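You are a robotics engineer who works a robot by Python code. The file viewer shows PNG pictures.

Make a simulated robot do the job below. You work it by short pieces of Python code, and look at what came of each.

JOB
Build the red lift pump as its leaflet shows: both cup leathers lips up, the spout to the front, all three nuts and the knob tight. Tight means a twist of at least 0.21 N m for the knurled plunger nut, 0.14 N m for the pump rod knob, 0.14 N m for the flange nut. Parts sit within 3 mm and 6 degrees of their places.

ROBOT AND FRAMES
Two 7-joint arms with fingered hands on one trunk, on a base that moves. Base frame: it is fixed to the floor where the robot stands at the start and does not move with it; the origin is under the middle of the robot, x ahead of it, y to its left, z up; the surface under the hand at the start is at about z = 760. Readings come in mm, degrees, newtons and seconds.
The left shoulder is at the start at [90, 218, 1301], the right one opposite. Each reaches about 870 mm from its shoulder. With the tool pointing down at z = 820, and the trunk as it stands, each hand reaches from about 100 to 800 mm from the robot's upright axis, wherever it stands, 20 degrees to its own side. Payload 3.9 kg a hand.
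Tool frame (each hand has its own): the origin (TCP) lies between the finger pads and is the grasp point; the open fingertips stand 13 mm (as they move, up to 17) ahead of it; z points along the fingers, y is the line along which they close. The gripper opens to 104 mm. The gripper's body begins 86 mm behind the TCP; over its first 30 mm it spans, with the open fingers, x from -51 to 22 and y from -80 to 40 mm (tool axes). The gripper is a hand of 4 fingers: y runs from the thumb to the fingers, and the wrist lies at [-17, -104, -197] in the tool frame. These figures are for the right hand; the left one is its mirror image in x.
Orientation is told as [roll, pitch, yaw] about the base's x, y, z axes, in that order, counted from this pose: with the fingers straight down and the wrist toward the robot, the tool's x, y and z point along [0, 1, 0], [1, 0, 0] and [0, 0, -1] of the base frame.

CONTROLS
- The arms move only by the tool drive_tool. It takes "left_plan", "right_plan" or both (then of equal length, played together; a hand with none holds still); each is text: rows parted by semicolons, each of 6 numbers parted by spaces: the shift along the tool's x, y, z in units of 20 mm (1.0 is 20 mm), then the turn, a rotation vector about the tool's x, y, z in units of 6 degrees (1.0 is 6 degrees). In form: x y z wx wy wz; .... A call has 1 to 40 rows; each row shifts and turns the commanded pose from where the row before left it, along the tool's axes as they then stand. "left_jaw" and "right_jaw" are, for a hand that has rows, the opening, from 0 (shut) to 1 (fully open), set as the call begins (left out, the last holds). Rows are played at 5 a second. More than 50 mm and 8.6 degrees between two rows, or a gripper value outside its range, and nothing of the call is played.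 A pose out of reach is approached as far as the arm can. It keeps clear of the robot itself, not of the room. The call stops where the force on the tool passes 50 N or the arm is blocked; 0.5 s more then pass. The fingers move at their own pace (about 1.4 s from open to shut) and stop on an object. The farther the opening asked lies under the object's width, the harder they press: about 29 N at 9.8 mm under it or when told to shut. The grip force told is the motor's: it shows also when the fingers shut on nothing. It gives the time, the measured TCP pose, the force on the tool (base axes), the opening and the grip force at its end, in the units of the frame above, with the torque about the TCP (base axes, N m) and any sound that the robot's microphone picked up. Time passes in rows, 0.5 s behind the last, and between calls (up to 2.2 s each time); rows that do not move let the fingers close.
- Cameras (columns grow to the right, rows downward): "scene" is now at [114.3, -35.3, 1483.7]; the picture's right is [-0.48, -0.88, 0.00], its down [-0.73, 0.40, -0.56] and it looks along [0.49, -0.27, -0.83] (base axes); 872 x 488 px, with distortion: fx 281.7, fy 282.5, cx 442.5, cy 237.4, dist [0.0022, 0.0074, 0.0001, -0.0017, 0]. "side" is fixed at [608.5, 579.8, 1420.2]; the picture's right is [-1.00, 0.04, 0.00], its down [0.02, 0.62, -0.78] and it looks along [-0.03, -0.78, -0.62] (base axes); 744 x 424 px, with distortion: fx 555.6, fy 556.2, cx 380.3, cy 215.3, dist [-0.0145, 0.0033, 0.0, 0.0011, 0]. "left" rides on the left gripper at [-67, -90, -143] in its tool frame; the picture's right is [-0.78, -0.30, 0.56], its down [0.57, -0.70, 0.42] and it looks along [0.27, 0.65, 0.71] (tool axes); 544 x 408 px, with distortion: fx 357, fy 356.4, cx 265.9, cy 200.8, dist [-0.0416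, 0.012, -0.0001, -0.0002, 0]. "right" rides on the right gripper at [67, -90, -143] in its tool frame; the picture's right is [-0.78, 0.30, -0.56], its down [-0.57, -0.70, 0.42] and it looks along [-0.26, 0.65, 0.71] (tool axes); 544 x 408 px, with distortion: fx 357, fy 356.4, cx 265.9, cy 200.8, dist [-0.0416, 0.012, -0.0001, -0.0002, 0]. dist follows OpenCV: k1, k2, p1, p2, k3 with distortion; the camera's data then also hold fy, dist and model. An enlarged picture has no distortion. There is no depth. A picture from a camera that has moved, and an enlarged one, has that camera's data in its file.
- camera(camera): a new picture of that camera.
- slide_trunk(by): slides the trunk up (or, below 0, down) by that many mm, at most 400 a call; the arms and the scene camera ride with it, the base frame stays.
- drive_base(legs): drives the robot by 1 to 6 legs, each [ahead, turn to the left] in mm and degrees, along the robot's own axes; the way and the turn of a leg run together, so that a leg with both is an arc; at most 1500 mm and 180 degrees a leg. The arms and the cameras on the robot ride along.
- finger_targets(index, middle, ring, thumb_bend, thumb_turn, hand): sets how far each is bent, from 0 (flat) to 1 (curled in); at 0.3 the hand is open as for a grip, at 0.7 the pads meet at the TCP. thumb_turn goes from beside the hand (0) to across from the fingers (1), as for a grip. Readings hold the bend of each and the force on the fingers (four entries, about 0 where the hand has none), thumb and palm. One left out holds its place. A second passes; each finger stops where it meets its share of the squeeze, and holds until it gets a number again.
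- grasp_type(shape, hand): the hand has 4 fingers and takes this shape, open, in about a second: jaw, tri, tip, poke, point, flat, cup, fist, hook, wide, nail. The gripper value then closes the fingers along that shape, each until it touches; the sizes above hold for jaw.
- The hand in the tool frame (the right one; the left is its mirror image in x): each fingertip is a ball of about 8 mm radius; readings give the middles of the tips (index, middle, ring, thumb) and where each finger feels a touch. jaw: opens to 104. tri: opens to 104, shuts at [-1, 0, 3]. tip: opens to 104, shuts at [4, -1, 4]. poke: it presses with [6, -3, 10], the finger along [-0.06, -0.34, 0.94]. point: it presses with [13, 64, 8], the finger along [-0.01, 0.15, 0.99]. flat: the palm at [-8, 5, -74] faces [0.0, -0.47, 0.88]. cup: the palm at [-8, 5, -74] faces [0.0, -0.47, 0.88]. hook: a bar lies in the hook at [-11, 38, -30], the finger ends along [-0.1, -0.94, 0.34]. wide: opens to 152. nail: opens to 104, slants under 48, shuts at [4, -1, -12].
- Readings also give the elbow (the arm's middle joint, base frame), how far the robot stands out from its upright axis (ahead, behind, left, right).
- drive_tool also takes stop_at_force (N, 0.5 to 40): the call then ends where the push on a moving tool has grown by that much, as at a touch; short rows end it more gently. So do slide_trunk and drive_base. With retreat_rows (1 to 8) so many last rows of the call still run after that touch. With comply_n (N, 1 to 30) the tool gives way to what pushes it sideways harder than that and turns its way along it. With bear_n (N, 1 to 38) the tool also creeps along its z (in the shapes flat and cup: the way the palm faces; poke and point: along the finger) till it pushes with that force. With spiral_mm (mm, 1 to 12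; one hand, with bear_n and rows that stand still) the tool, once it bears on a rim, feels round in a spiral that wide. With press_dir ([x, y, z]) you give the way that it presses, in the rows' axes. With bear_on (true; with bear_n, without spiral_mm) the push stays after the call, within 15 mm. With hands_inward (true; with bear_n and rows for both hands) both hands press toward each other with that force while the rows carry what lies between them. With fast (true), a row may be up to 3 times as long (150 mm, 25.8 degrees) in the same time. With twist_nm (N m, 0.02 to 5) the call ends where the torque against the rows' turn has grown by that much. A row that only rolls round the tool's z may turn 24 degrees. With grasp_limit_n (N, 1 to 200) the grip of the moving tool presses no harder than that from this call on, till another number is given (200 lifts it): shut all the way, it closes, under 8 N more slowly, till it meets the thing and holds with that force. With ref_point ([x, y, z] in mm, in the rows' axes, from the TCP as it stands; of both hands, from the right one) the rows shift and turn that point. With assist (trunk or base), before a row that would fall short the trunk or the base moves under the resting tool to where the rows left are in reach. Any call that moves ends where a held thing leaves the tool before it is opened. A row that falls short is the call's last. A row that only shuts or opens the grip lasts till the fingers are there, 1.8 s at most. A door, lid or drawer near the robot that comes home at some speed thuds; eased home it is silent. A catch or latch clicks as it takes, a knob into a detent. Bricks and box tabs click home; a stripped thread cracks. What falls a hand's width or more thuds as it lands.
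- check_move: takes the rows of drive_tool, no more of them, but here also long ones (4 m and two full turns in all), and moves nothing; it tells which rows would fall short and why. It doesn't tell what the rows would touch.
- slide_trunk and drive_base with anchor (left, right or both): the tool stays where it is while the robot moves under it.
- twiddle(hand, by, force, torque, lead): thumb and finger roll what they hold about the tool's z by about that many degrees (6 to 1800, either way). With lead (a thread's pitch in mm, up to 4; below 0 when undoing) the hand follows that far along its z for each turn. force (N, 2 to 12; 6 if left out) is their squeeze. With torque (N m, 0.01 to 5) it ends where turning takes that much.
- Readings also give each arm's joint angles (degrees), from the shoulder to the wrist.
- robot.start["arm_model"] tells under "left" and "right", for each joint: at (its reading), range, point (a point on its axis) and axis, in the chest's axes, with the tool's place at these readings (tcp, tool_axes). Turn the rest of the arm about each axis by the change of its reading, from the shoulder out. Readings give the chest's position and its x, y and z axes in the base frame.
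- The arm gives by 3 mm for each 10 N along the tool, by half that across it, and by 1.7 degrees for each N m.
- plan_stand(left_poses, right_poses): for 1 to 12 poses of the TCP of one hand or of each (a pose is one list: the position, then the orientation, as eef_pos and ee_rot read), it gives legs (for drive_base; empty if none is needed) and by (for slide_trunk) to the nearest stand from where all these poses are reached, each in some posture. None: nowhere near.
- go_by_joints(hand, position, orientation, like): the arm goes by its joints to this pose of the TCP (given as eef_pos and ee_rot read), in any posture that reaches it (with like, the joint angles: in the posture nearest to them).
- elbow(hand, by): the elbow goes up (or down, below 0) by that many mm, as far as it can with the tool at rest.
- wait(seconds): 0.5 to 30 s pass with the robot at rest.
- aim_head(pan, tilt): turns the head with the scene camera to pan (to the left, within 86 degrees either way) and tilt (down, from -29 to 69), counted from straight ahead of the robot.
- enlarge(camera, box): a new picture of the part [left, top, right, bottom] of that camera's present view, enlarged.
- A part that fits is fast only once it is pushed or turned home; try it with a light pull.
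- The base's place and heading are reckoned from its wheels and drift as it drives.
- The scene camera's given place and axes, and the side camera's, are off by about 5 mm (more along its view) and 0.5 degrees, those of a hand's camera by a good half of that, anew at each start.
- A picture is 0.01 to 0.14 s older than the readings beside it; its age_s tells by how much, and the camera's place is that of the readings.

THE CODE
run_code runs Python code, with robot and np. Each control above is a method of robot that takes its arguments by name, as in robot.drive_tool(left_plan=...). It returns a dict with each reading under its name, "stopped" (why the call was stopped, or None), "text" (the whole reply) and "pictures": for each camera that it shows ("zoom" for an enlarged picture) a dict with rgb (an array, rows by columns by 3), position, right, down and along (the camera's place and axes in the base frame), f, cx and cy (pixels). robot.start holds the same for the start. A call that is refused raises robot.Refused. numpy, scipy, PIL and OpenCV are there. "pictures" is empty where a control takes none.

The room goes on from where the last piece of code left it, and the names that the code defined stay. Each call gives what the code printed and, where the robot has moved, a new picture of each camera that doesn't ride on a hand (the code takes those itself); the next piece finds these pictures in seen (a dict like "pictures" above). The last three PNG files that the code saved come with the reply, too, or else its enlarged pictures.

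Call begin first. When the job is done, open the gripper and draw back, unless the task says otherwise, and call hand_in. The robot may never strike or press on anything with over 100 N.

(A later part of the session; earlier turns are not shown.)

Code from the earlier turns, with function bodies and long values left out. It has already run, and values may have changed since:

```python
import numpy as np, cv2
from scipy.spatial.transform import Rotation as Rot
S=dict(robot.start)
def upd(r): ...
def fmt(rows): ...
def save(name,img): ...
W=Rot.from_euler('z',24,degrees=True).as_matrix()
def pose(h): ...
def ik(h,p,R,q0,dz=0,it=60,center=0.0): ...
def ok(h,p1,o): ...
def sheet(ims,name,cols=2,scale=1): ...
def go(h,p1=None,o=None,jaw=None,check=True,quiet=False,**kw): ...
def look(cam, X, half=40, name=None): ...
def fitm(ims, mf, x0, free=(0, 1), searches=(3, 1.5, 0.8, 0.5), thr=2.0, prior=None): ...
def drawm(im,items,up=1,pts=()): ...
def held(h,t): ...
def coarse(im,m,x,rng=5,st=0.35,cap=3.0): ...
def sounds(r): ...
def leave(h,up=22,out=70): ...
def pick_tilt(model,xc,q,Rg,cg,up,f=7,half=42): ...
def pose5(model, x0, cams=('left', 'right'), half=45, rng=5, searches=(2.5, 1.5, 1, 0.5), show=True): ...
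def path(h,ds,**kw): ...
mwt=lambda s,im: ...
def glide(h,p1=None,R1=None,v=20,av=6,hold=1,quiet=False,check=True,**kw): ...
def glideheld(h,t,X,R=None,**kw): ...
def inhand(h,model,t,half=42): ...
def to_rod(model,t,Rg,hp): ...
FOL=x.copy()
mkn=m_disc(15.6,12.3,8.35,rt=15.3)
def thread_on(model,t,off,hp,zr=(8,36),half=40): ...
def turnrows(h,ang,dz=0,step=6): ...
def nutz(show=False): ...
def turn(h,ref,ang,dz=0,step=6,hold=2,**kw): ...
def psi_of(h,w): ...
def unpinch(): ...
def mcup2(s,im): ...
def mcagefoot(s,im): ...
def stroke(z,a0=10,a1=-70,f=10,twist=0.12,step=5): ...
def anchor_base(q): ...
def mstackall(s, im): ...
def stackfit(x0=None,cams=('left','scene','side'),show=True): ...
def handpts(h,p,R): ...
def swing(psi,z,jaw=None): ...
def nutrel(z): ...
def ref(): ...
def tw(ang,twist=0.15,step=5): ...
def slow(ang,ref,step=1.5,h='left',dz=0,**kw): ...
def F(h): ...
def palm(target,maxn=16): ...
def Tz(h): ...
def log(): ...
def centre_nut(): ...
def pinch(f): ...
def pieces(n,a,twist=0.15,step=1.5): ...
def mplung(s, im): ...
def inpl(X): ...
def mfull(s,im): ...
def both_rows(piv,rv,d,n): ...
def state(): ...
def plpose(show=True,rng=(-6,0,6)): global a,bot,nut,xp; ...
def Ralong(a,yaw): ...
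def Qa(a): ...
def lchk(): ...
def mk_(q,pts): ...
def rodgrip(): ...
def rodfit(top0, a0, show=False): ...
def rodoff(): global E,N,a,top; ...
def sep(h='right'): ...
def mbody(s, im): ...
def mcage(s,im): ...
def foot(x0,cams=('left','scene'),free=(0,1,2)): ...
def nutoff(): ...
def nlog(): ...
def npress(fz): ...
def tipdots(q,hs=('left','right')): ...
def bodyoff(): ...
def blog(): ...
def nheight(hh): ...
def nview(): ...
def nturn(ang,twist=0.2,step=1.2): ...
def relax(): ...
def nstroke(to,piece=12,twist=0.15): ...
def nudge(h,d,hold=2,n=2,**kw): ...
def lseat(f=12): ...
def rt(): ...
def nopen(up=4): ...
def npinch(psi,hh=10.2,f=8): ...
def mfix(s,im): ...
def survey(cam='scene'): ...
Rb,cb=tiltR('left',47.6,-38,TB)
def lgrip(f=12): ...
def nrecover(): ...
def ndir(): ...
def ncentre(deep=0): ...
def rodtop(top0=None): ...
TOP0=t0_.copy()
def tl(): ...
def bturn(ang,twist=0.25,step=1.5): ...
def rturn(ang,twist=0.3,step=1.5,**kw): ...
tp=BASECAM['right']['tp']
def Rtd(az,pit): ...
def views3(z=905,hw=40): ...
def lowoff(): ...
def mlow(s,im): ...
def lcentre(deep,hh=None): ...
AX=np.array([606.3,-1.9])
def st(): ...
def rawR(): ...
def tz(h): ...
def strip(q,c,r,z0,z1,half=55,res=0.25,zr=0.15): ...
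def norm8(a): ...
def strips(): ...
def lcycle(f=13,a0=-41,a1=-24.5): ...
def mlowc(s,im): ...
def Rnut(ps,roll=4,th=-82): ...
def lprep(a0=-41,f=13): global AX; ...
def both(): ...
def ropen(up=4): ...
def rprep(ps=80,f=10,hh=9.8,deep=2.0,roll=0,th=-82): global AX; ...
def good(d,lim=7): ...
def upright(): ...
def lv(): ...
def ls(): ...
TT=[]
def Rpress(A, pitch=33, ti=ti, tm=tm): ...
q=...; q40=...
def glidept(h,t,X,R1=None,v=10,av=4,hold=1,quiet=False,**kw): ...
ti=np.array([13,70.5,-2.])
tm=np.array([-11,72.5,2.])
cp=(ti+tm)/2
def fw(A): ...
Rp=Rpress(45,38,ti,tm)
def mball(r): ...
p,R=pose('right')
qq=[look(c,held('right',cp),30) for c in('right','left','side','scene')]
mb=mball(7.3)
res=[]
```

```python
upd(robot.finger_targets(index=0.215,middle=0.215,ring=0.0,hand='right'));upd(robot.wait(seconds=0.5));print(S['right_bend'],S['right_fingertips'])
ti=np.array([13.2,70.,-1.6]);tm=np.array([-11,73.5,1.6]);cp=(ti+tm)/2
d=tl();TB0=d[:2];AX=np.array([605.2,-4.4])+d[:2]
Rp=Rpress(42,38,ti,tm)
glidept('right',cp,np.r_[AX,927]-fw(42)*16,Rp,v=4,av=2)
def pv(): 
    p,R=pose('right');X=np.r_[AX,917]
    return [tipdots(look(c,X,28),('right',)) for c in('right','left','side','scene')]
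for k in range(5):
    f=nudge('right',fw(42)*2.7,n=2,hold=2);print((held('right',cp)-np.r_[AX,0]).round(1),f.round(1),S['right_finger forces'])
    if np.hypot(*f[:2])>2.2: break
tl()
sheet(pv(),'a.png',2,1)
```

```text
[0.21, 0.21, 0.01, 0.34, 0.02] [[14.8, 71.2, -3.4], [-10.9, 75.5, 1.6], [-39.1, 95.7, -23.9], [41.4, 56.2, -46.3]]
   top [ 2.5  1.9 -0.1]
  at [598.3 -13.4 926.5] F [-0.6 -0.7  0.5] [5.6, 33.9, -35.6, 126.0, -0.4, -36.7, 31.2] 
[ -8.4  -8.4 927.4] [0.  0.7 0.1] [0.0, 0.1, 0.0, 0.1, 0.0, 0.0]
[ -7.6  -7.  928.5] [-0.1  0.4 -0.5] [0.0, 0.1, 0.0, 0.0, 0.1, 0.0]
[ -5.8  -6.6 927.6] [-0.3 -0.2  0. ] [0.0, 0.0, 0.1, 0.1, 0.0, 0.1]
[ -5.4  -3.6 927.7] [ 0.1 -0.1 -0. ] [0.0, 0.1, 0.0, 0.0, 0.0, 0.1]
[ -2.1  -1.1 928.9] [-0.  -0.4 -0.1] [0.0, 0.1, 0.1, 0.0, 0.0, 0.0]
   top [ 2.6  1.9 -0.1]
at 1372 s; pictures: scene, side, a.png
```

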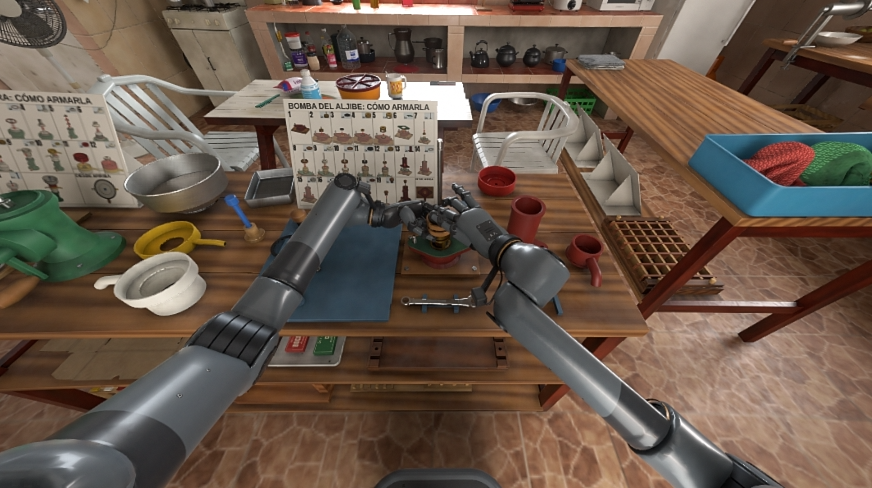

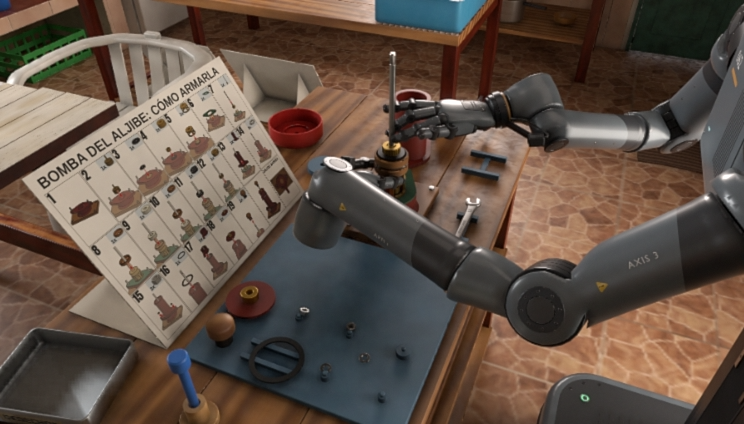

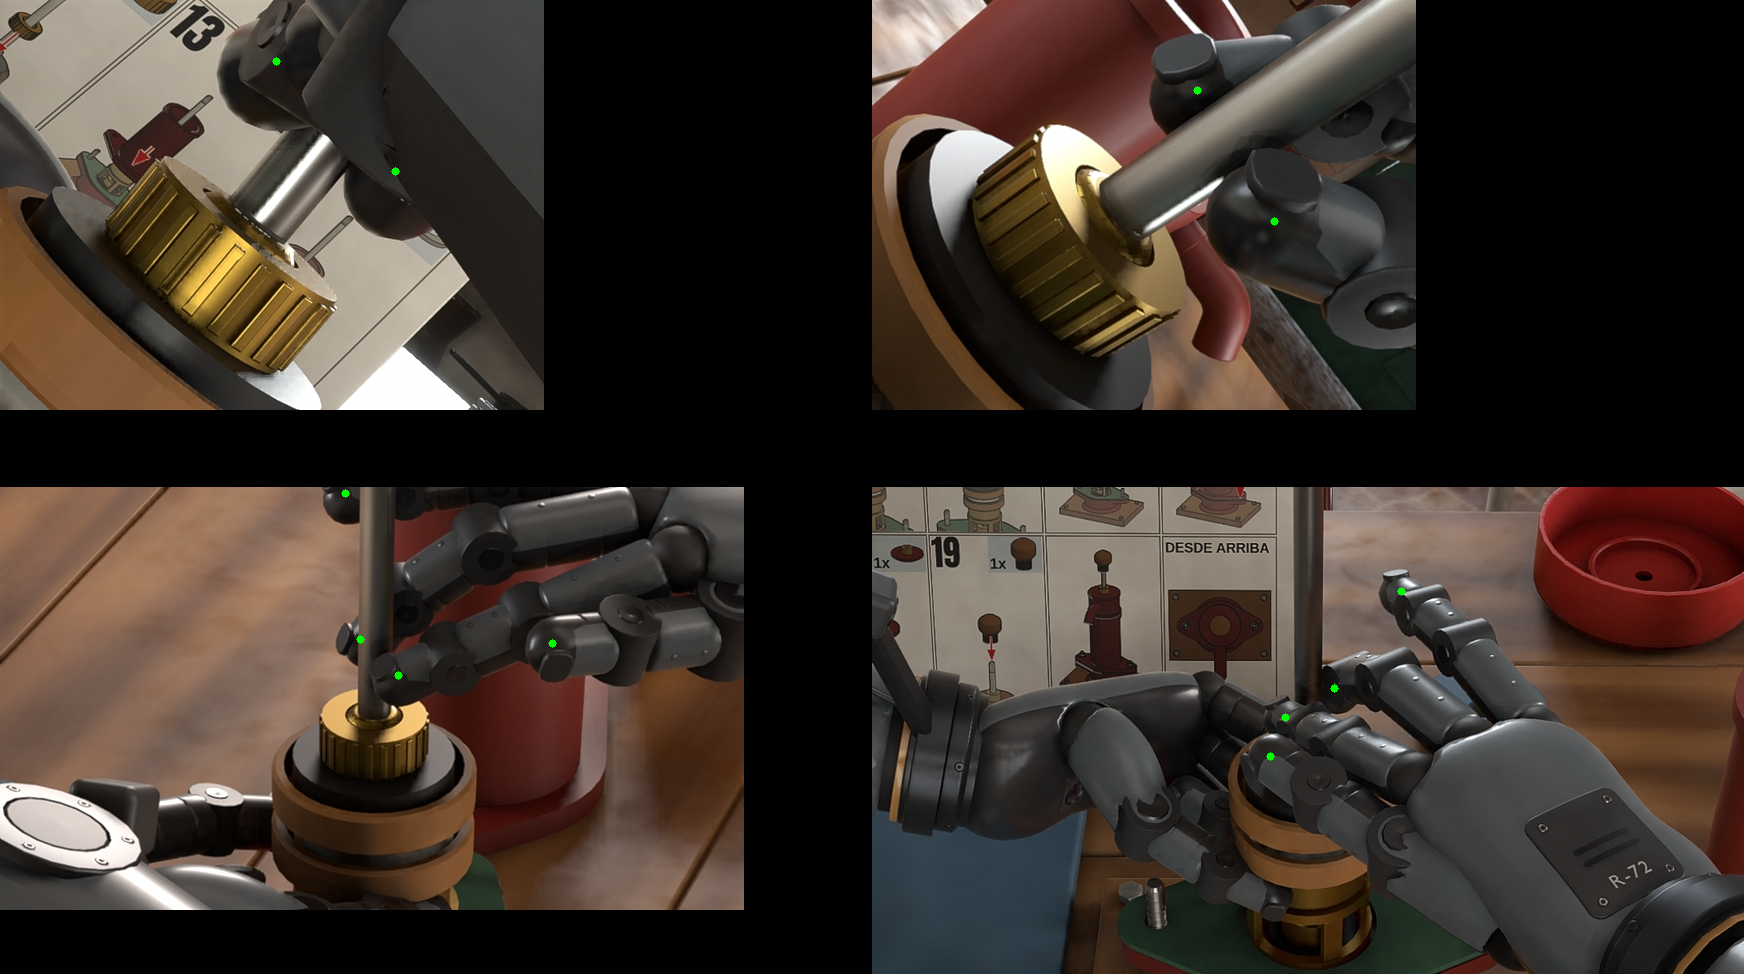

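```python
def plog():
    p,R=pose('right');f=F('right');T=W@np.array(S['right_torque']);X=np.r_[AX,912.5];fi=W@np.array(S['right_contact_force'])
    Ta=T+np.cross((p-X)/1000,fi);e=R@(ti-tm);A=np.degrees(np.arctan2(e[1],e[0]))-90
    tc=[l for l in S['text'].split('\n') if 'right_touch' in l];pts=[]
    import re
    if tc: pts=[(p+R@np.array([float(x) for x in g.split(',')])-np.r_[AX,FOL[2]]) for g in re.findall(r'\[([-\d., ]+)\]',tc[0])]
    print('  A %.0f'%A,'F',f.round(1),'T',Ta.round(2),'ff',S['right_finger forces'][:3],'bend',S['right_bend'][:2],'touch(fw,side,h)',[[round(x@fw(A),1),round(x@fw(A+90),1),round(x[2],1)] for x in np.array(pts).tolist() for x in [np.array(x)]].__repr__().replace('np.float64',''),S['stopped'] or '')
    return f,Ta[2],A
def press(fz,stp=2.0,nmax=22):
    f=F('right')
    for k in range(nmax):
        dz=-np.clip((fz-f[2])/1.1,-stp*1.5,stp);m_=np.r_[np.clip(f[:2]*0.3,-1.2,1.2)*(np.hypot(*f[:2])>1.5),dz]
        if abs(fz-f[2])<1.5 and np.hypot(*f[:2])<3: break
        f=nudge('right',m_,n=2,hold=1)
        if np.hypot(*f[:2])>8 or f[2]>44: print('  side force',f);break
    return plog()
nudge('right',fw(42)*1.5+[0,0,-4],n=3,hold=1);plog()
press(4);tl();press(12);tl()
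sheet(pv(),'a.png',2,1)
```

```text
A 42 F [ 0.3 -0.4  0.3] T [0.02 0.01 0.02] ff [0.0, 0.7, 0.0] bend [0.2, 0.21] touch(fw,side,h) [[(-0.2), (-4.3), (28.7)]] 
  A 42 F [1.4 0.2 2.6] T [-0.03  0.01  0.03] ff [0.4, 1.9, 0.0] bend [0.2, 0.21] touch(fw,side,h) [[(0.4), (12.6), (12.7)], [(-0.4), (-12.7), (13.9)]] 
   top [ 2.6  1.9 -0.2]
  A 42 F [ 0.4 -0.8 11. ] T [0.01 0.04 0.02] ff [7.0, 3.8, 0.1] bend [0.14, 0.16] touch(fw,side,h) [[(-1.8), (12.6), (11.3)], [(-0.3), (-12.6), (13.2)]] 
   top [ 2.6  1.9 -0.1]
at 1386 s; pictures: scene, side, a.png
```

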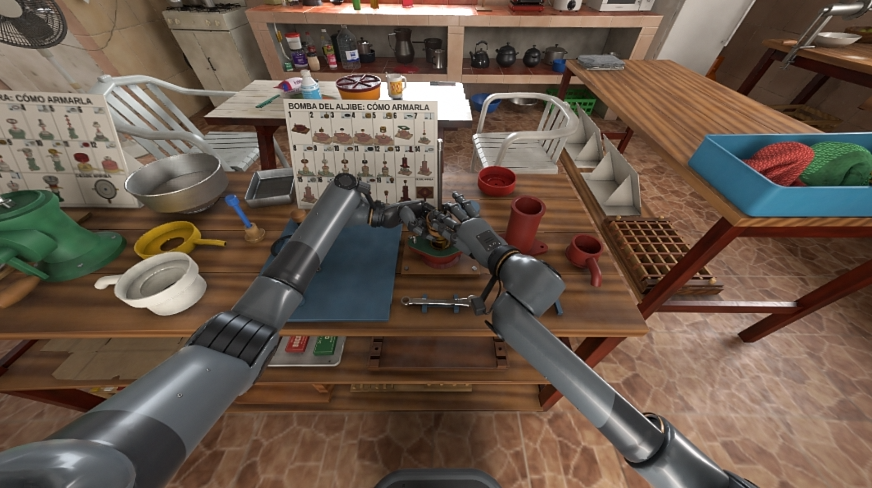

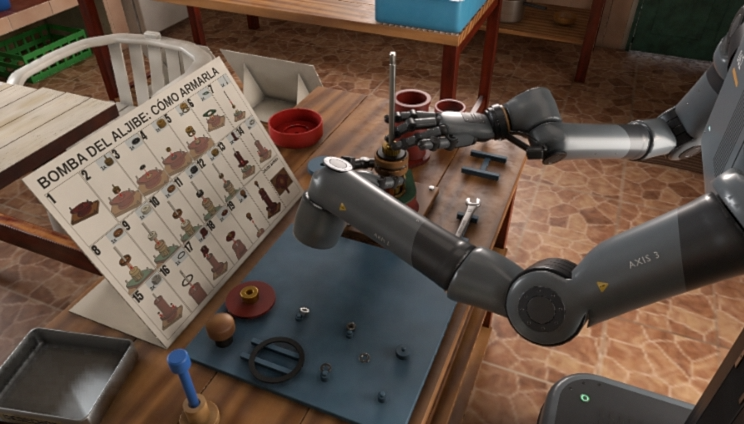

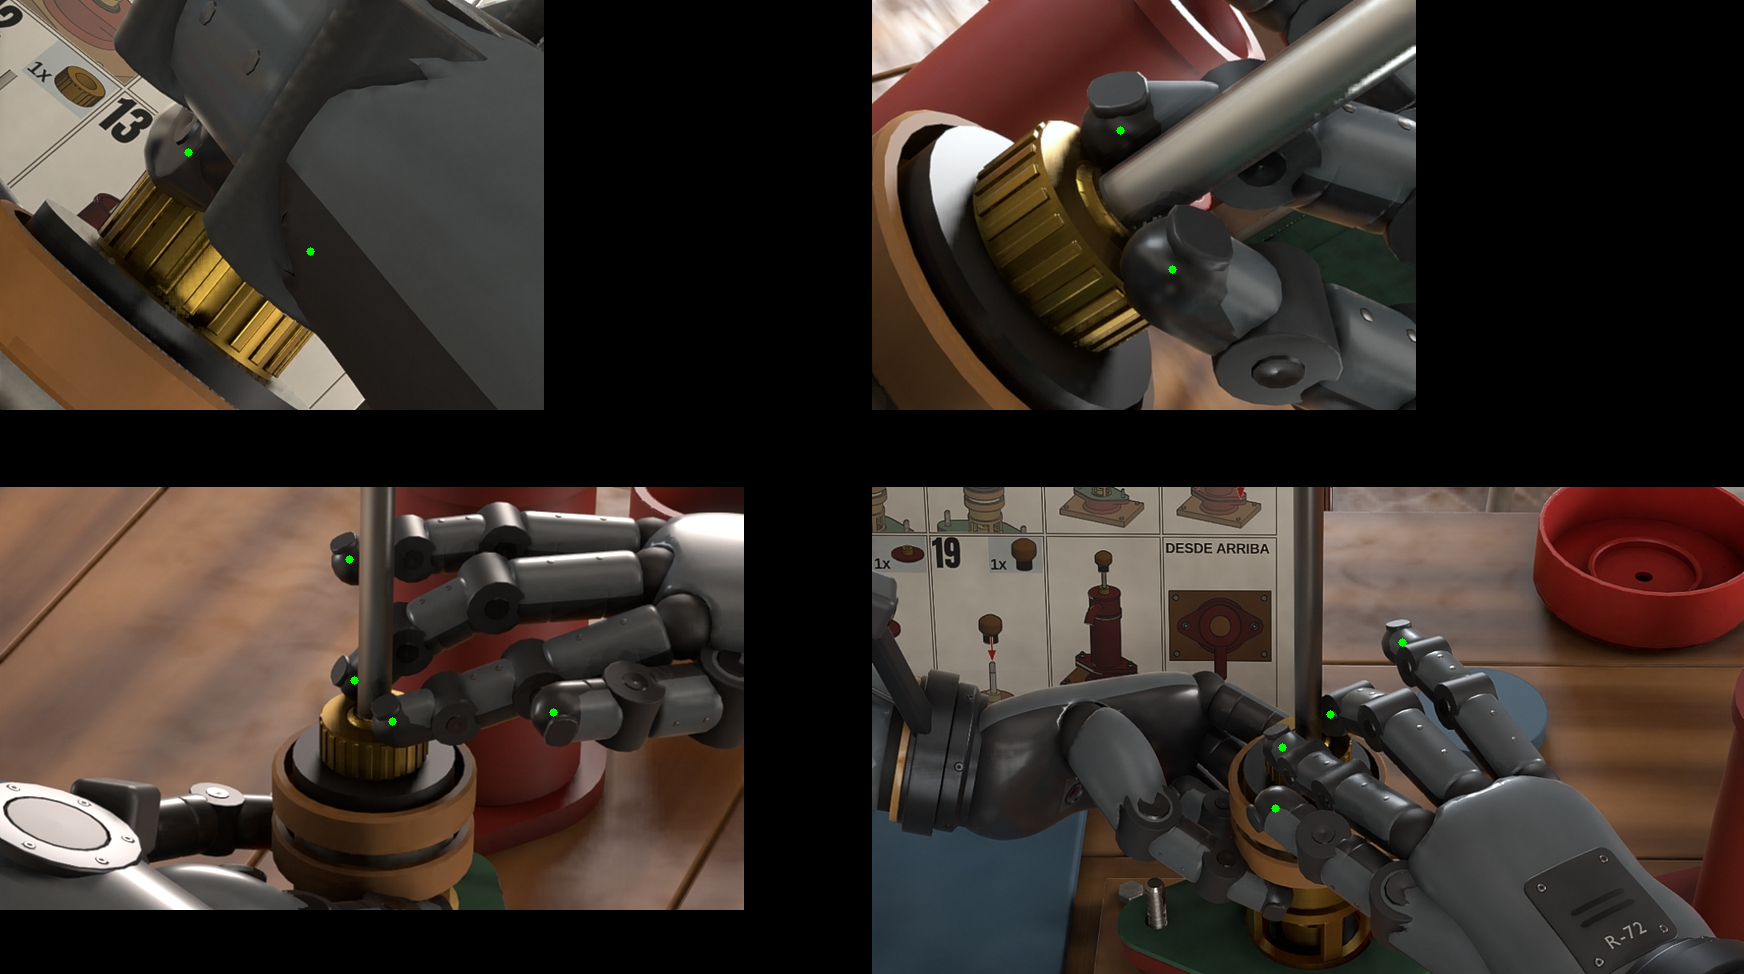

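```python
def kphase(cam='left'):
    # knurl angle (mod 15 deg) as a strip picture
    q=look(cam,np.r_[AX,905],22);mkn.at=np.r_[AX,909]
    x,n,m=fitm([q],mkn,coarse(q,mkn,np.r_[AX,FOL[2]+13.0],4,0.25),searches=(1,.5))
    strip.an=90;s=strip(q,np.r_[x[:2],FOL[2]],15.1,2,12,half=45);return norm8(s)
def pturn(ang,twist=0.5,step=1.2):
    p,R=pose('right');ref=R.T@(np.r_[AX,913]-p)
    r=slow(ang,ref,step=step,h='right',twist_nm=twist);sounds(r);o=plog();print('     L tz',tz('left'),F('left').round(1),'sep',sep('left'),S['left_finger forces']);return o
ks=[kphase()]
for k in range(3):
    f,t_,A=pturn(-5);ks.append(kphase())
    if np.hypot(*f[:2])>6 or S['stopped']: break
tl()
sheet(ks,'a.png',1,2.5)
```

```text
A 37 F [-5.2 -1.3  7.1] T [ 0.01 -0.03  0.03] ff [0.0, 0.0, 0.1] bend [0.16, 0.15] touch(fw,side,h) [] 
     L tz -0.05 [ 3.9 -0.1  0.2] sep 51.1 [8.4, 0.0, 0.0, 0.0, 11.0, 0.1]
  A 32 F [-1.5  2.1  4.7] T [-0.01  0.05 -0.12] ff [1.0, 1.9, 0.1] bend [0.15, 0.14] touch(fw,side,h) [[(8.3), (12.3), (17.2)], [(12.0), (-11.0), (17.9)]] 
     L tz -0.02 [ 0.5 -1.5  0.5] sep 51.2 [11.5, 0.0, 0.0, 0.1, 10.4, 0.1]
  A 27 F [-5.8 -1.2  5.5] T [-0.01  0.02  0.06] ff [0.1, 0.0, 0.0] bend [0.15, 0.16] touch(fw,side,h) [] 
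     L tz -0.07 [ 4.2 -0.2  0.3] sep 52.0 [7.9, 0.1, 0.1, 0.1, 8.6, 0.0]
   top [14.1 -0.  -9.2]
at 1391 s; pictures: scene, side, a.png
```

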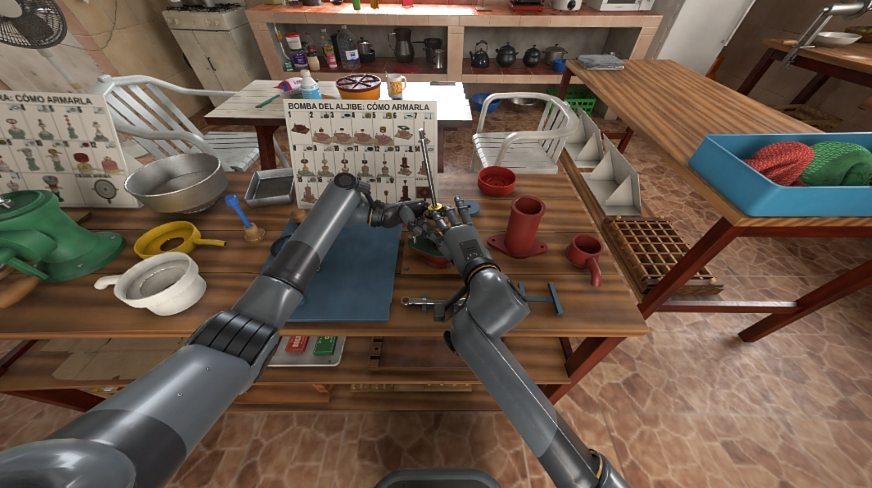

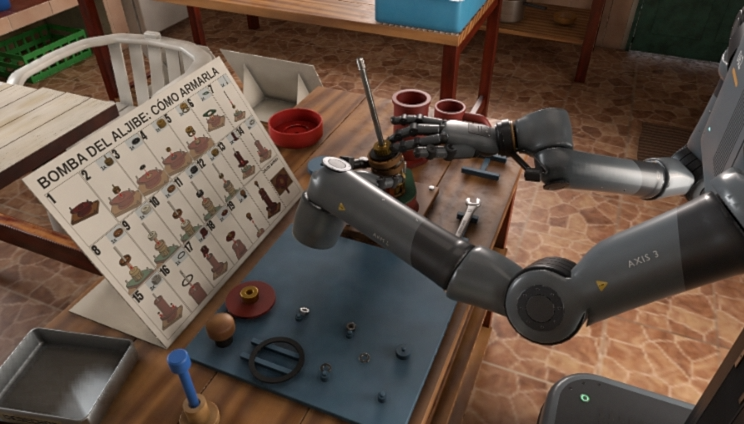

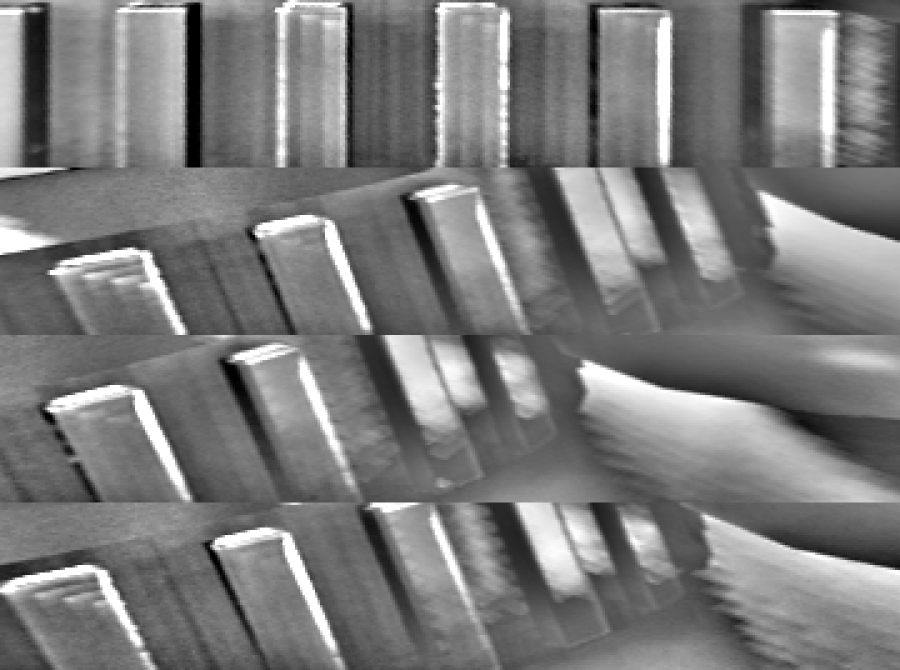

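```python
p,R=pose('right');print(p,held('right',cp)-np.r_[AX,FOL[2]],[(p+R@np.array(t)-np.r_[AX,FOL[2]]).round(1) for t in S['right_fingertips']],S['right_joint angles']);blog()
sheet([tipdots(look(c,np.r_[AX+8,890],65)) for c in('right','left','side','scene')],'a.png',2,1)
```

```text
[550.47 -22.33 857.8 ] [-4.5  -2.6   3.89] [array([-7.8, 10.8, 14.4]), array([  6.7, -12.2,  14.6]), array([ 10.4, -39.4,  38. ]), array([-58.6,  27.7,  27. ])] [-2.3, 11.6, -38.0, 117.7, -30.7, -40.5, 36.8]
  L F [ 4.2 -0.2  0.3] T [-0.02  0.26 -0.06] sep 52.0 z [np.float64(856.3), np.float64(854.3)] c [608.8  -3.2] ff [7.9, 0.1, 0.1, 0.1, 8.6, 0.0] gf 13.4 ['left_touch: [[-9.3, 22.0, 3.5], -, -, [-0.7, -24.0, 1.7]]']
at 1391 s; pictures: a.png
```

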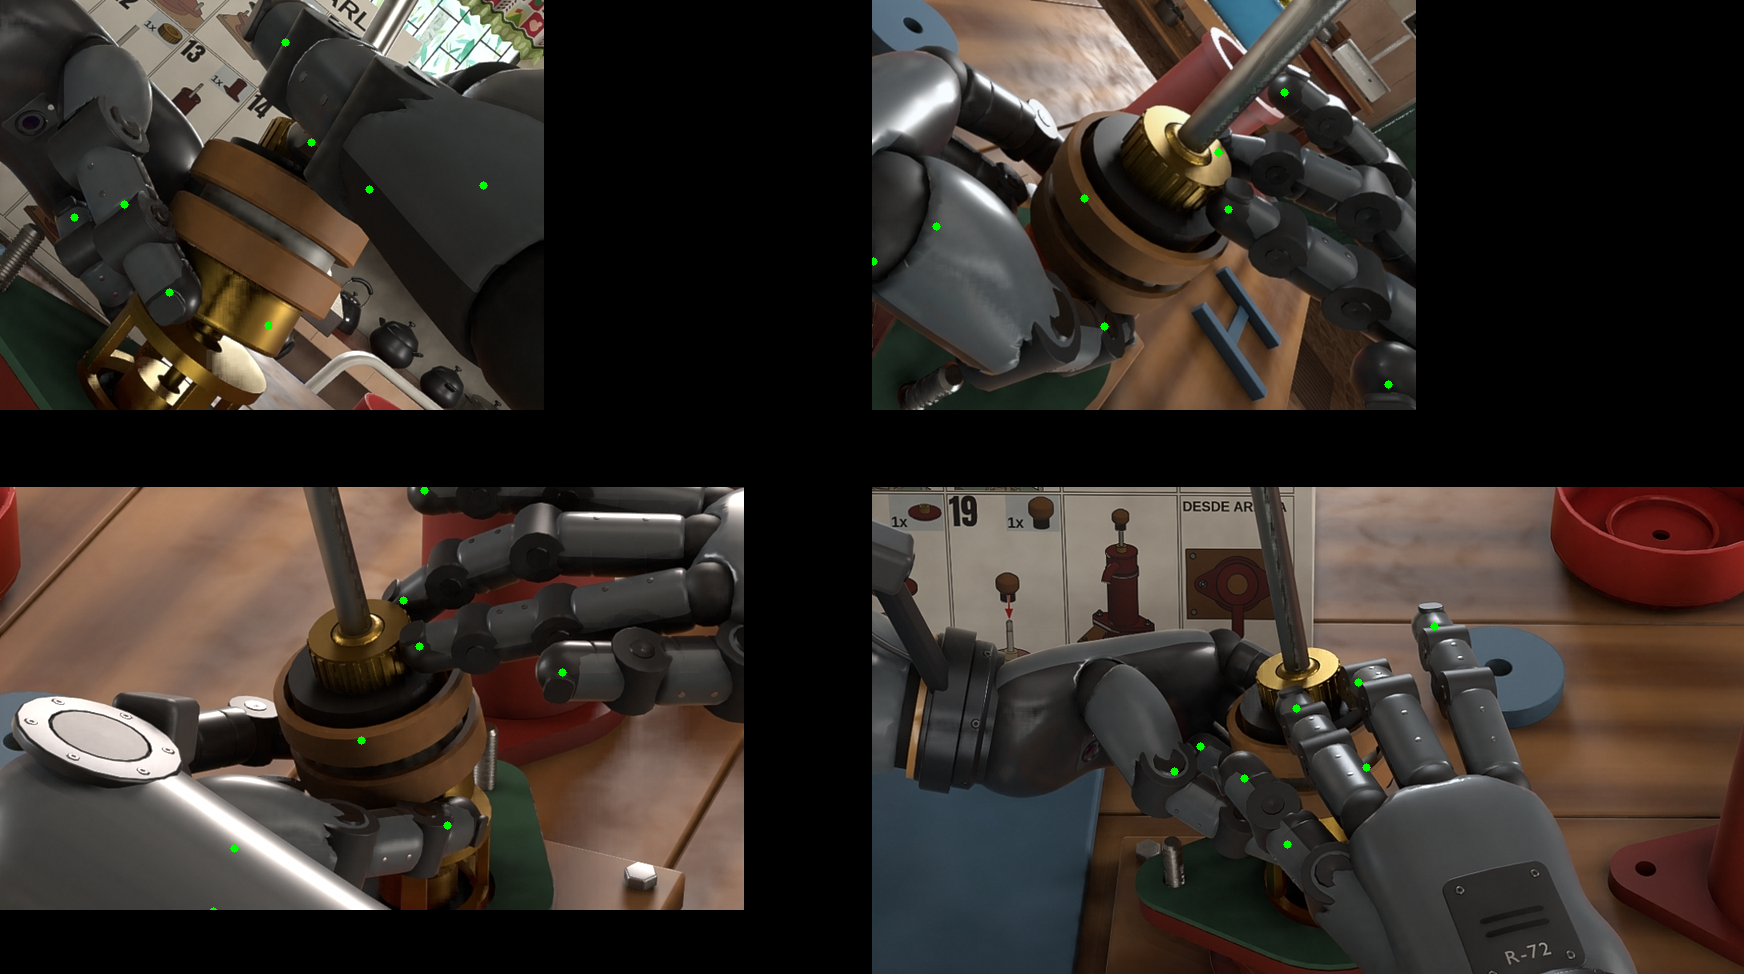

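```python
for k in range(5):
    f=nudge('right',-fw(35)*4.5+[0,0,2.0],n=4,hold=0);print(f.round(1),F('left').round(1),(W@np.array(S['left_torque'])).round(2))
f=nudge('right',-fw(35)*10+[0,0,14],n=5,hold=1);print(f.round(1));blog();tl()
sheet([tipdots(look(c,np.r_[AX,870],65)) for c in('right','left','side','scene')],'a.png',2,1)
```

```text
[-1.7  2.   2.7] [ 0.8 -1.7  0.7] [ 0.05  0.02 -0.04]
[-2.1  1.5  1.7] [ 0.8 -2.1  0. ] [0.   0.14 0.  ]
[ 0.4  0.6 -0.1] [-1.6 -0.2  0.4] [-0.06 -0.01  0.03]
[ 0.3 -0.5 -0.1] [-0.8 -1.6 -0.6] [ 0.01 -0.04  0.04]
[-0.4 -0.3  0.6] [-1.9 -2.6 -0.7] [-0.06  0.06  0.  ]
[ 0.5 -0.7 -0.1]
  L F [-2.6 -2.3 -0.5] T [-0.08  0.08 -0.04] sep 50.2 z [np.float64(854.4), np.float64(852.1)] c [606.6  -3.4] ff [11.5, 0.0, 0.0, 0.0, 10.9, 0.0] gf 12.7 ['left_touch: [[-8.5, 20.5, 4.2], -, -, [2.0, -24.9, 2.2]]']
   top [1.1 0.8 0.1]
at 1399 s; pictures: scene, side, a.png
```

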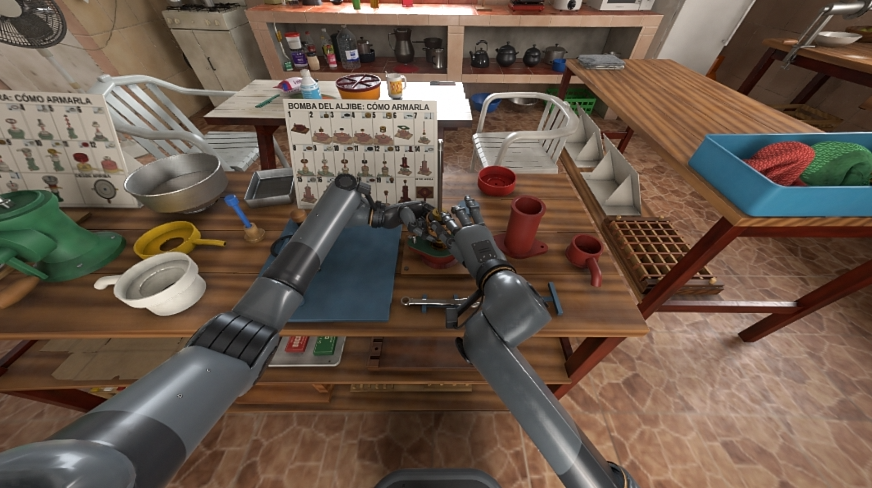

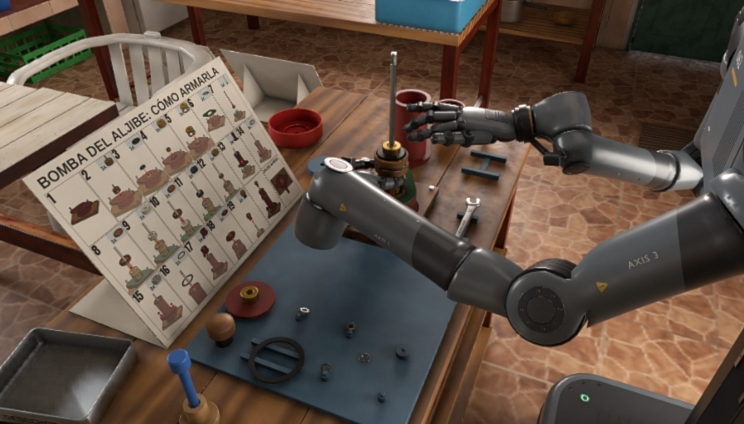

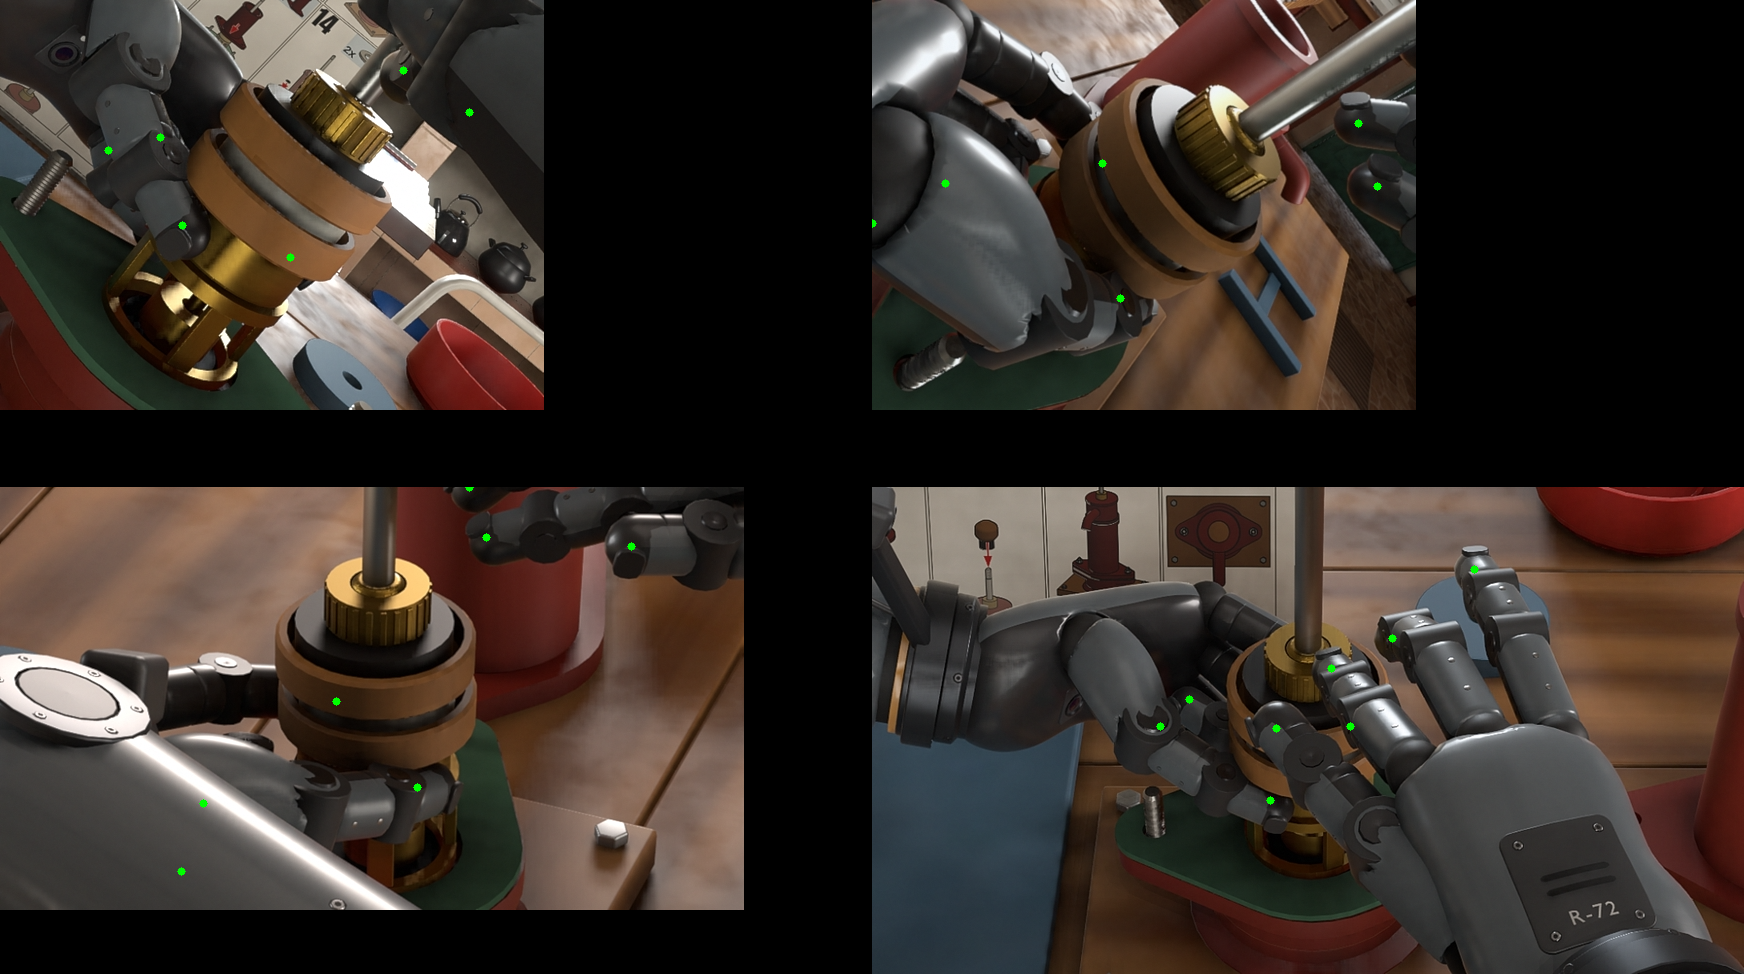

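```python
nudge('right',-fw(35)*20+[0,0,15],n=5,hold=0,grasp_limit_n=200)
def series(n=6,h='left'):
    o=[]
    for k in range(n):
        upd(robot.wait(seconds=0.5));ff=S[h+'_finger forces'];o.append('%.0f/%.0f(%.0f) w%.0f'%(ff[0],ff[4],S[h+'_finger_force'],S[h+'_gripper_width']))
    print('   ',' | '.join(o))
series(5)
for lim,jw in((12,0.1),(7,0.1),(20,0.1)):
    go('left',jaw=0.52,check=False,quiet=True,hold=2);d=tl()
    for k in range(2):
        m_=np.r_[np.array([605.4,-5.6])+d[:2],854.8]-held('left',cb)
        if np.linalg.norm(m_)<1.1: break
        nudge('left',m_*0.8,n=2,hold=1)
    go('left',jaw=jw,check=False,grasp_limit_n=lim,hold=1,quiet=True);print(lim,jw);series(7);blog();d=tl()
    if np.hypot(*d[:2])>7: break
save('a.png',look('right',np.r_[AX,860],50)['rgb'])
```

```text
12/11(13) w33 | 0/0(13) w32 | 14/13(13) w31 | 14/14(13) w31 | 14/14(13) w31
   top [ 2.6  2.2 -0.1]
12 0.1
    11/11(12) w41 | 11/12(12) w41 | 11/12(12) w41 | 11/12(12) w41 | 11/12(12) w41 | 11/12(13) w41 | 11/12(12) w41
  L F [-1.6 -0.7  0.7] T [-0.    0.03  0.04] sep 59.2 z [np.float64(854.6), np.float64(853.0)] c [607.1  -2.4] ff [10.9, 0.0, 0.0, 0.1, 11.5, 0.1] gf 12.4 ['left_touch: [[-8.3, 22.5, 2.9], -, -, [-0.8, -25.0, 1.6]]']
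   top [ 2.6  2.3 -0.2]
   top [ 2.6  2.2 -0.1]
7 0.1
    3/3(3) w36 | 3/3(3) w36 | 3/3(3) w36 | 3/3(3) w36 | 3/3(3) w36 | 3/3(3) w36 | 3/3(3) w36
  L F [0.2 0.4 0.6] T [ 0.03 -0.03  0.01] sep 54.5 z [np.float64(855.0), np.float64(854.2)] c [606.   -2.2] ff [2.7, 0.0, 0.0, 0.0, 3.1, 0.0] gf 3.3 ['left_touch: [[-7.9, 22.8, 4.3], -, -, [-1.0, -24.6, 1.9]]']
   top [ 2.1  2.4 -0.2]
   top [ 2.1  2.4 -0.1]
20 0.1
    9/8(11) w35 | 10/8(15) w35 | 17/16(20) w35 | 18/17(21) w34 | 18/17(21) w34 | 18/17(20) w34 | 18/17(20) w34
  L F [-0.1 -2.5  0.2] T [-0.03  0.11 -0.02] sep 51.5 z [np.float64(856.2), np.float64(853.8)] c [606.8  -2.8] ff [18.3, 0.0, 0.0, 0.0, 16.8, 0.1] gf 19.5 ['left_touch: [[-8.4, 22.6, 3.6], -, -, [2.0, -24.1, 1.6]]']
   top [-0.4  3.5 -0. ]
at 1426 s; pictures: scene, side, a.png
```

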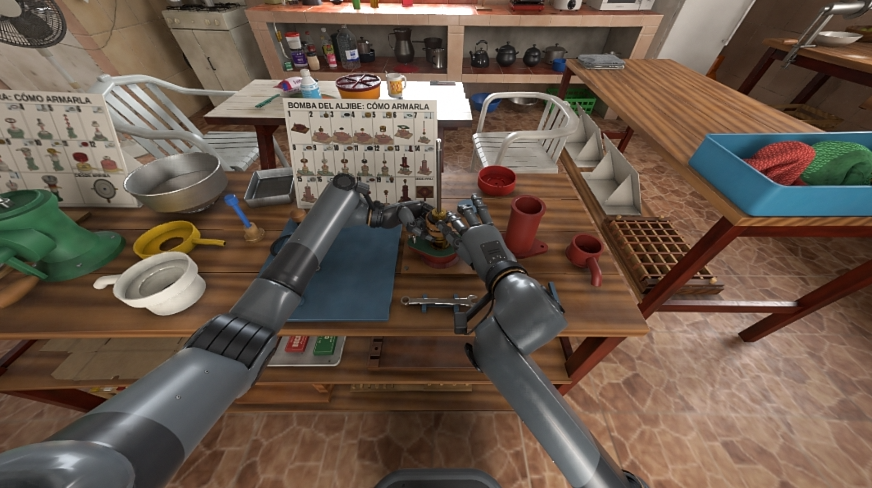

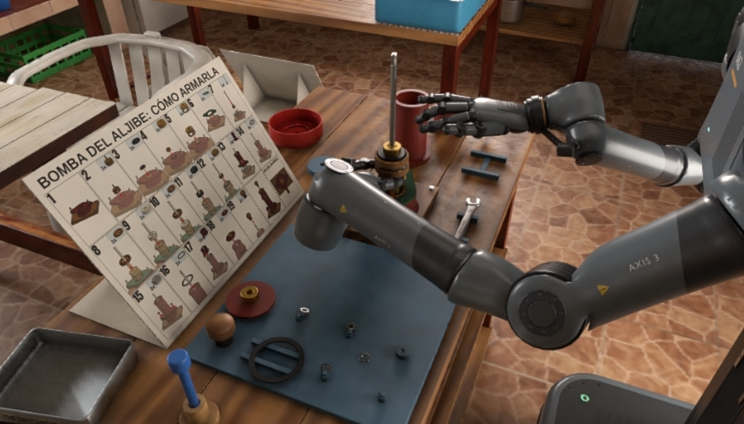

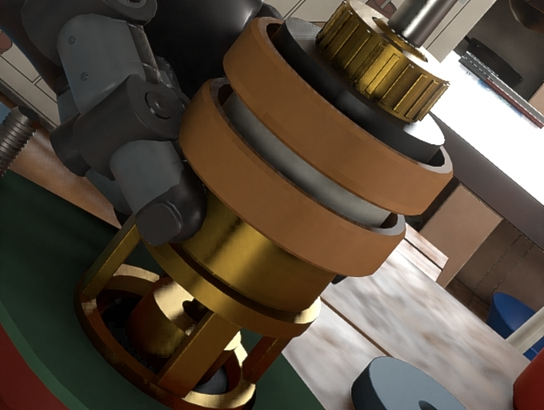

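```python
def ltest(lim,jw,z=854.8,n=4,dn=0):
    go('left',jaw=0.5,check=False,quiet=True,hold=1);t,e=rodtop();d=t-TOP0
    ps=psi_of('left',47.6);nl=-fw(ps+90)
    for k in range(2):
        m_=np.r_[np.array([605.4,-5.6])+d[:2],z]+nl*dn-held('left',cb)
        if np.linalg.norm(m_)<1.0: break
        nudge('left',m_*0.8,n=2,hold=1)
    go('left',jaw=jw,check=False,grasp_limit_n=lim,hold=1,quiet=True);print(lim,jw,z,dn,d.round(1),end='');series(n);return d
for a_ in((12,0.1),(12,0.1),(12,0.0),(13,0.0),(10,0.1),(16,0.1),(12,0.1)):
    d=ltest(*a_)
    if np.hypot(*d[:2])>7: break
blog();tl()
save('a.png',look('right',np.r_[AX,856],25)['rgb'])
```

```text
12 0.1 854.8 0 [ 1.6  2.7 -0.1]    6/7(9) w42 | 10/10(5) w39 | 7/7(9) w41 | 7/7(6) w38
12 0.1 854.8 0 [ 0.8  2.7 -0.1]    12/12(12) w42 | 12/11(12) w42 | 12/12(12) w42 | 12/11(12) w42
12 0.0 854.8 0 [ 0.9  2.8 -0.2]    11/11(11) w40 | 12/11(12) w40 | 12/11(12) w40 | 12/11(12) w40
13 0.0 854.8 0 [ 0.8  2.7 -0.2]    13/12(13) w40 | 13/12(13) w40 | 13/12(13) w40 | 13/12(13) w40
10 0.1 854.8 0 [ 0.8  2.8 -0.2]    10/9(10) w34 | 10/10(10) w34 | 10/10(10) w34 | 10/10(10) w34
16 0.1 854.8 0 [ 0.9  2.7 -0.1]    17/16(16) w38 | 17/16(16) w38 | 17/16(16) w38 | 17/16(16) w38
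12 0.1 854.8 0 [ 1.   2.8 -0.1]    12/11(12) w39 | 12/11(12) w39 | 12/11(12) w39 | 11/10(12) w39
  L F [-0.2 -1.  -0.4] T [0.01 0.01 0.01] sep 55.5 z [np.float64(853.5), np.float64(852.6)] c [605.6  -3.7] ff [11.4, 0.0, 0.1, 0.0, 9.8, 0.1] gf 11.8 ['left_touch: [[-8.0, 23.1, 4.3], -, -, [0.1, -24.1, 2.5]]']
   top [ 1.   3.1 -0.2]
at 1468 s; pictures: scene, side, a.png
```

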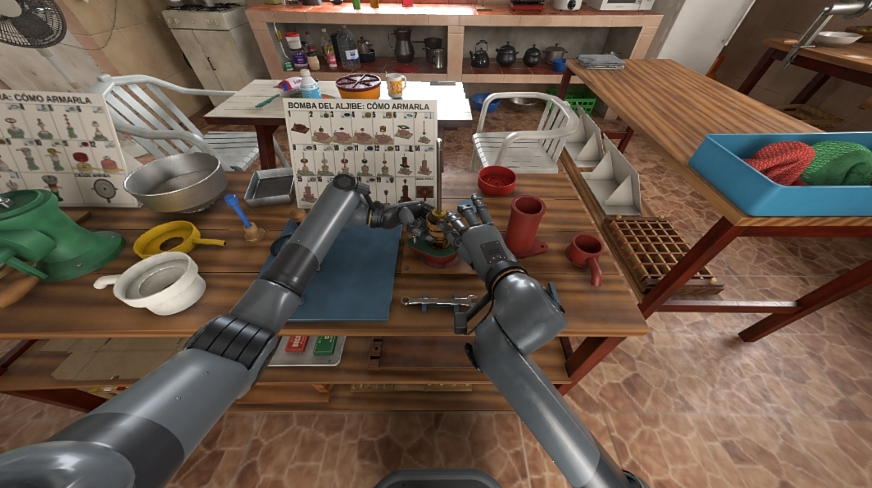

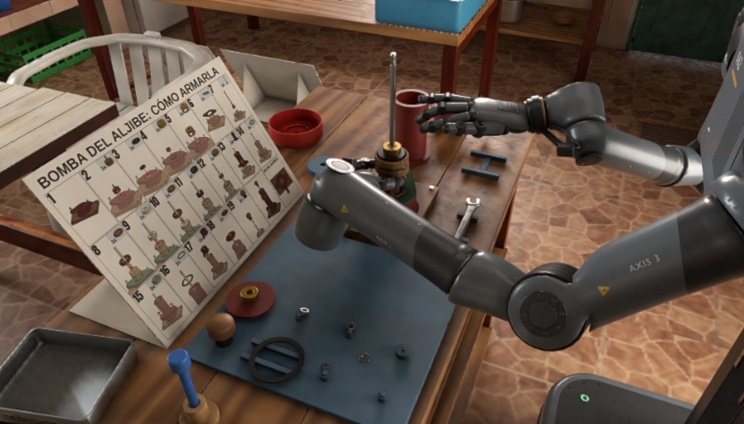

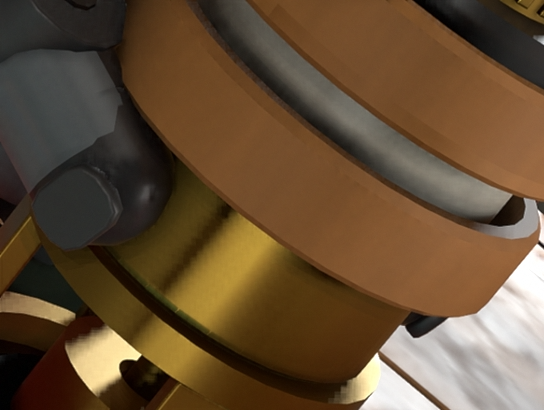

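```python
series(3);d=tl();TB0=d[:2];AX=np.array([605.2,-4.4])+d[:2]
print(S['right_bend'],S['right_fingertips'])
def pplace(A,pitch=38):
    Rp=Rpress(A,pitch,ti,tm)
    glidept('right',cp,np.r_[AX,929]-fw(A)*16,Rp,v=5,av=3,quiet=True)
    m_=np.r_[AX,925]-fw(A)*1.0-held('right',cp);nudge('right',m_,n=7,hold=1,stop_at_force=2.5)
    m_=np.r_[AX,923]-fw(A)*1.0-held('right',cp)
    if np.linalg.norm(m_[:2])>1: nudge('right',m_,n=2,hold=1)
    plog()
pplace(35);press(3);press(7);tl();blog()
fr=[]
for k in range(6):
    p,R=pose('right');ref=R.T@(np.r_[AX,913]-p);u=R.T@[0,0,1.]
    upd(robot.drive_tool(right_plan=fmt([np.r_[0,0,0,u*-0.5/6]]*2),ref_point=[float(v) for v in ref]))
    f,t_,A=plog();print('     L',tz('left'),F('left').round(1),S['left_finger forces'],(held('right',cp)-np.r_[AX,FOL[2]]).round(1));d=tl();fr.append(look('left',np.r_[AX,912],26)['rgb'])
    if np.hypot(*(d[:2]-TB0))>6: break
sheet(fr,'a.png',3,1)
```

```text
12/11(12) w39 | 12/10(12) w39 | 12/11(12) w39
   top [ 1.1  3.1 -0.2]
[0.18, 0.17, 0.01, 0.35, 0.02] [[14.1, 74.9, -5.6], [-10.5, 81.6, -2.8], [-39.0, 96.1, -23.2], [44.7, 54.6, -45.9]]
  A 35 F [-0.4  0.7  0.1] T [-0.   -0.   -0.01] ff [0.4, 0.1, 0.1] bend [0.18, 0.17] touch(fw,side,h) [] 
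  A 35 F [-0.   1.5  2.8] T [ 0.07  0.08 -0.06] ff [0.2, 0.0, 0.0] bend [0.2, 0.17] touch(fw,side,h) [] 
  A 35 F [-1.2 -0.5  6.1] T [0.01 0.05 0.05] ff [0.0, 0.1, 0.0] bend [0.17, 0.17] touch(fw,side,h) [] 
   top [ 1.5  2.9 -0.1]
  L F [ 1.9 -2.   0.2] T [ 0.04  0.07 -0.03] sep 51.5 z [np.float64(853.9), np.float64(852.2)] c [606.2  -2.8] ff [9.7, 0.0, 0.0, 0.0, 9.0, 0.0] gf 12.1 ['left_touch: [[-8.7, 23.0, 4.3], -, -, [1.0, -22.8, 2.1]]']
  A 34 F [-0.2 -1.2  5.3] T [ 0.03 -0.02  0.07] ff [0.0, 0.1, 0.1] bend [0.17, 0.17] touch(fw,side,h) [] 
     L 0.0 [ 1.3 -2.2  1.3] [9.7, 0.1, 0.0, 0.0, 9.0, 0.0] [-3.3 -2.7 12.5]
   top [ 1.   3.9 -0.1]
  A 33 F [-6.1 -3.   5.8] T [ 0.09 -0.1   0.02] ff [0.1, 0.1, 0.0] bend [0.21, 0.15] touch(fw,side,h) [] 
     L -0.01 [5.5 1.4 0.2] [0.1, 0.0, 0.1, 0.0, 0.1, 0.0] [-3.3 -0.9 12.1]
   top [ 8.8 14.  -2.6]
at 1484 s; pictures: scene, side, a.png
```

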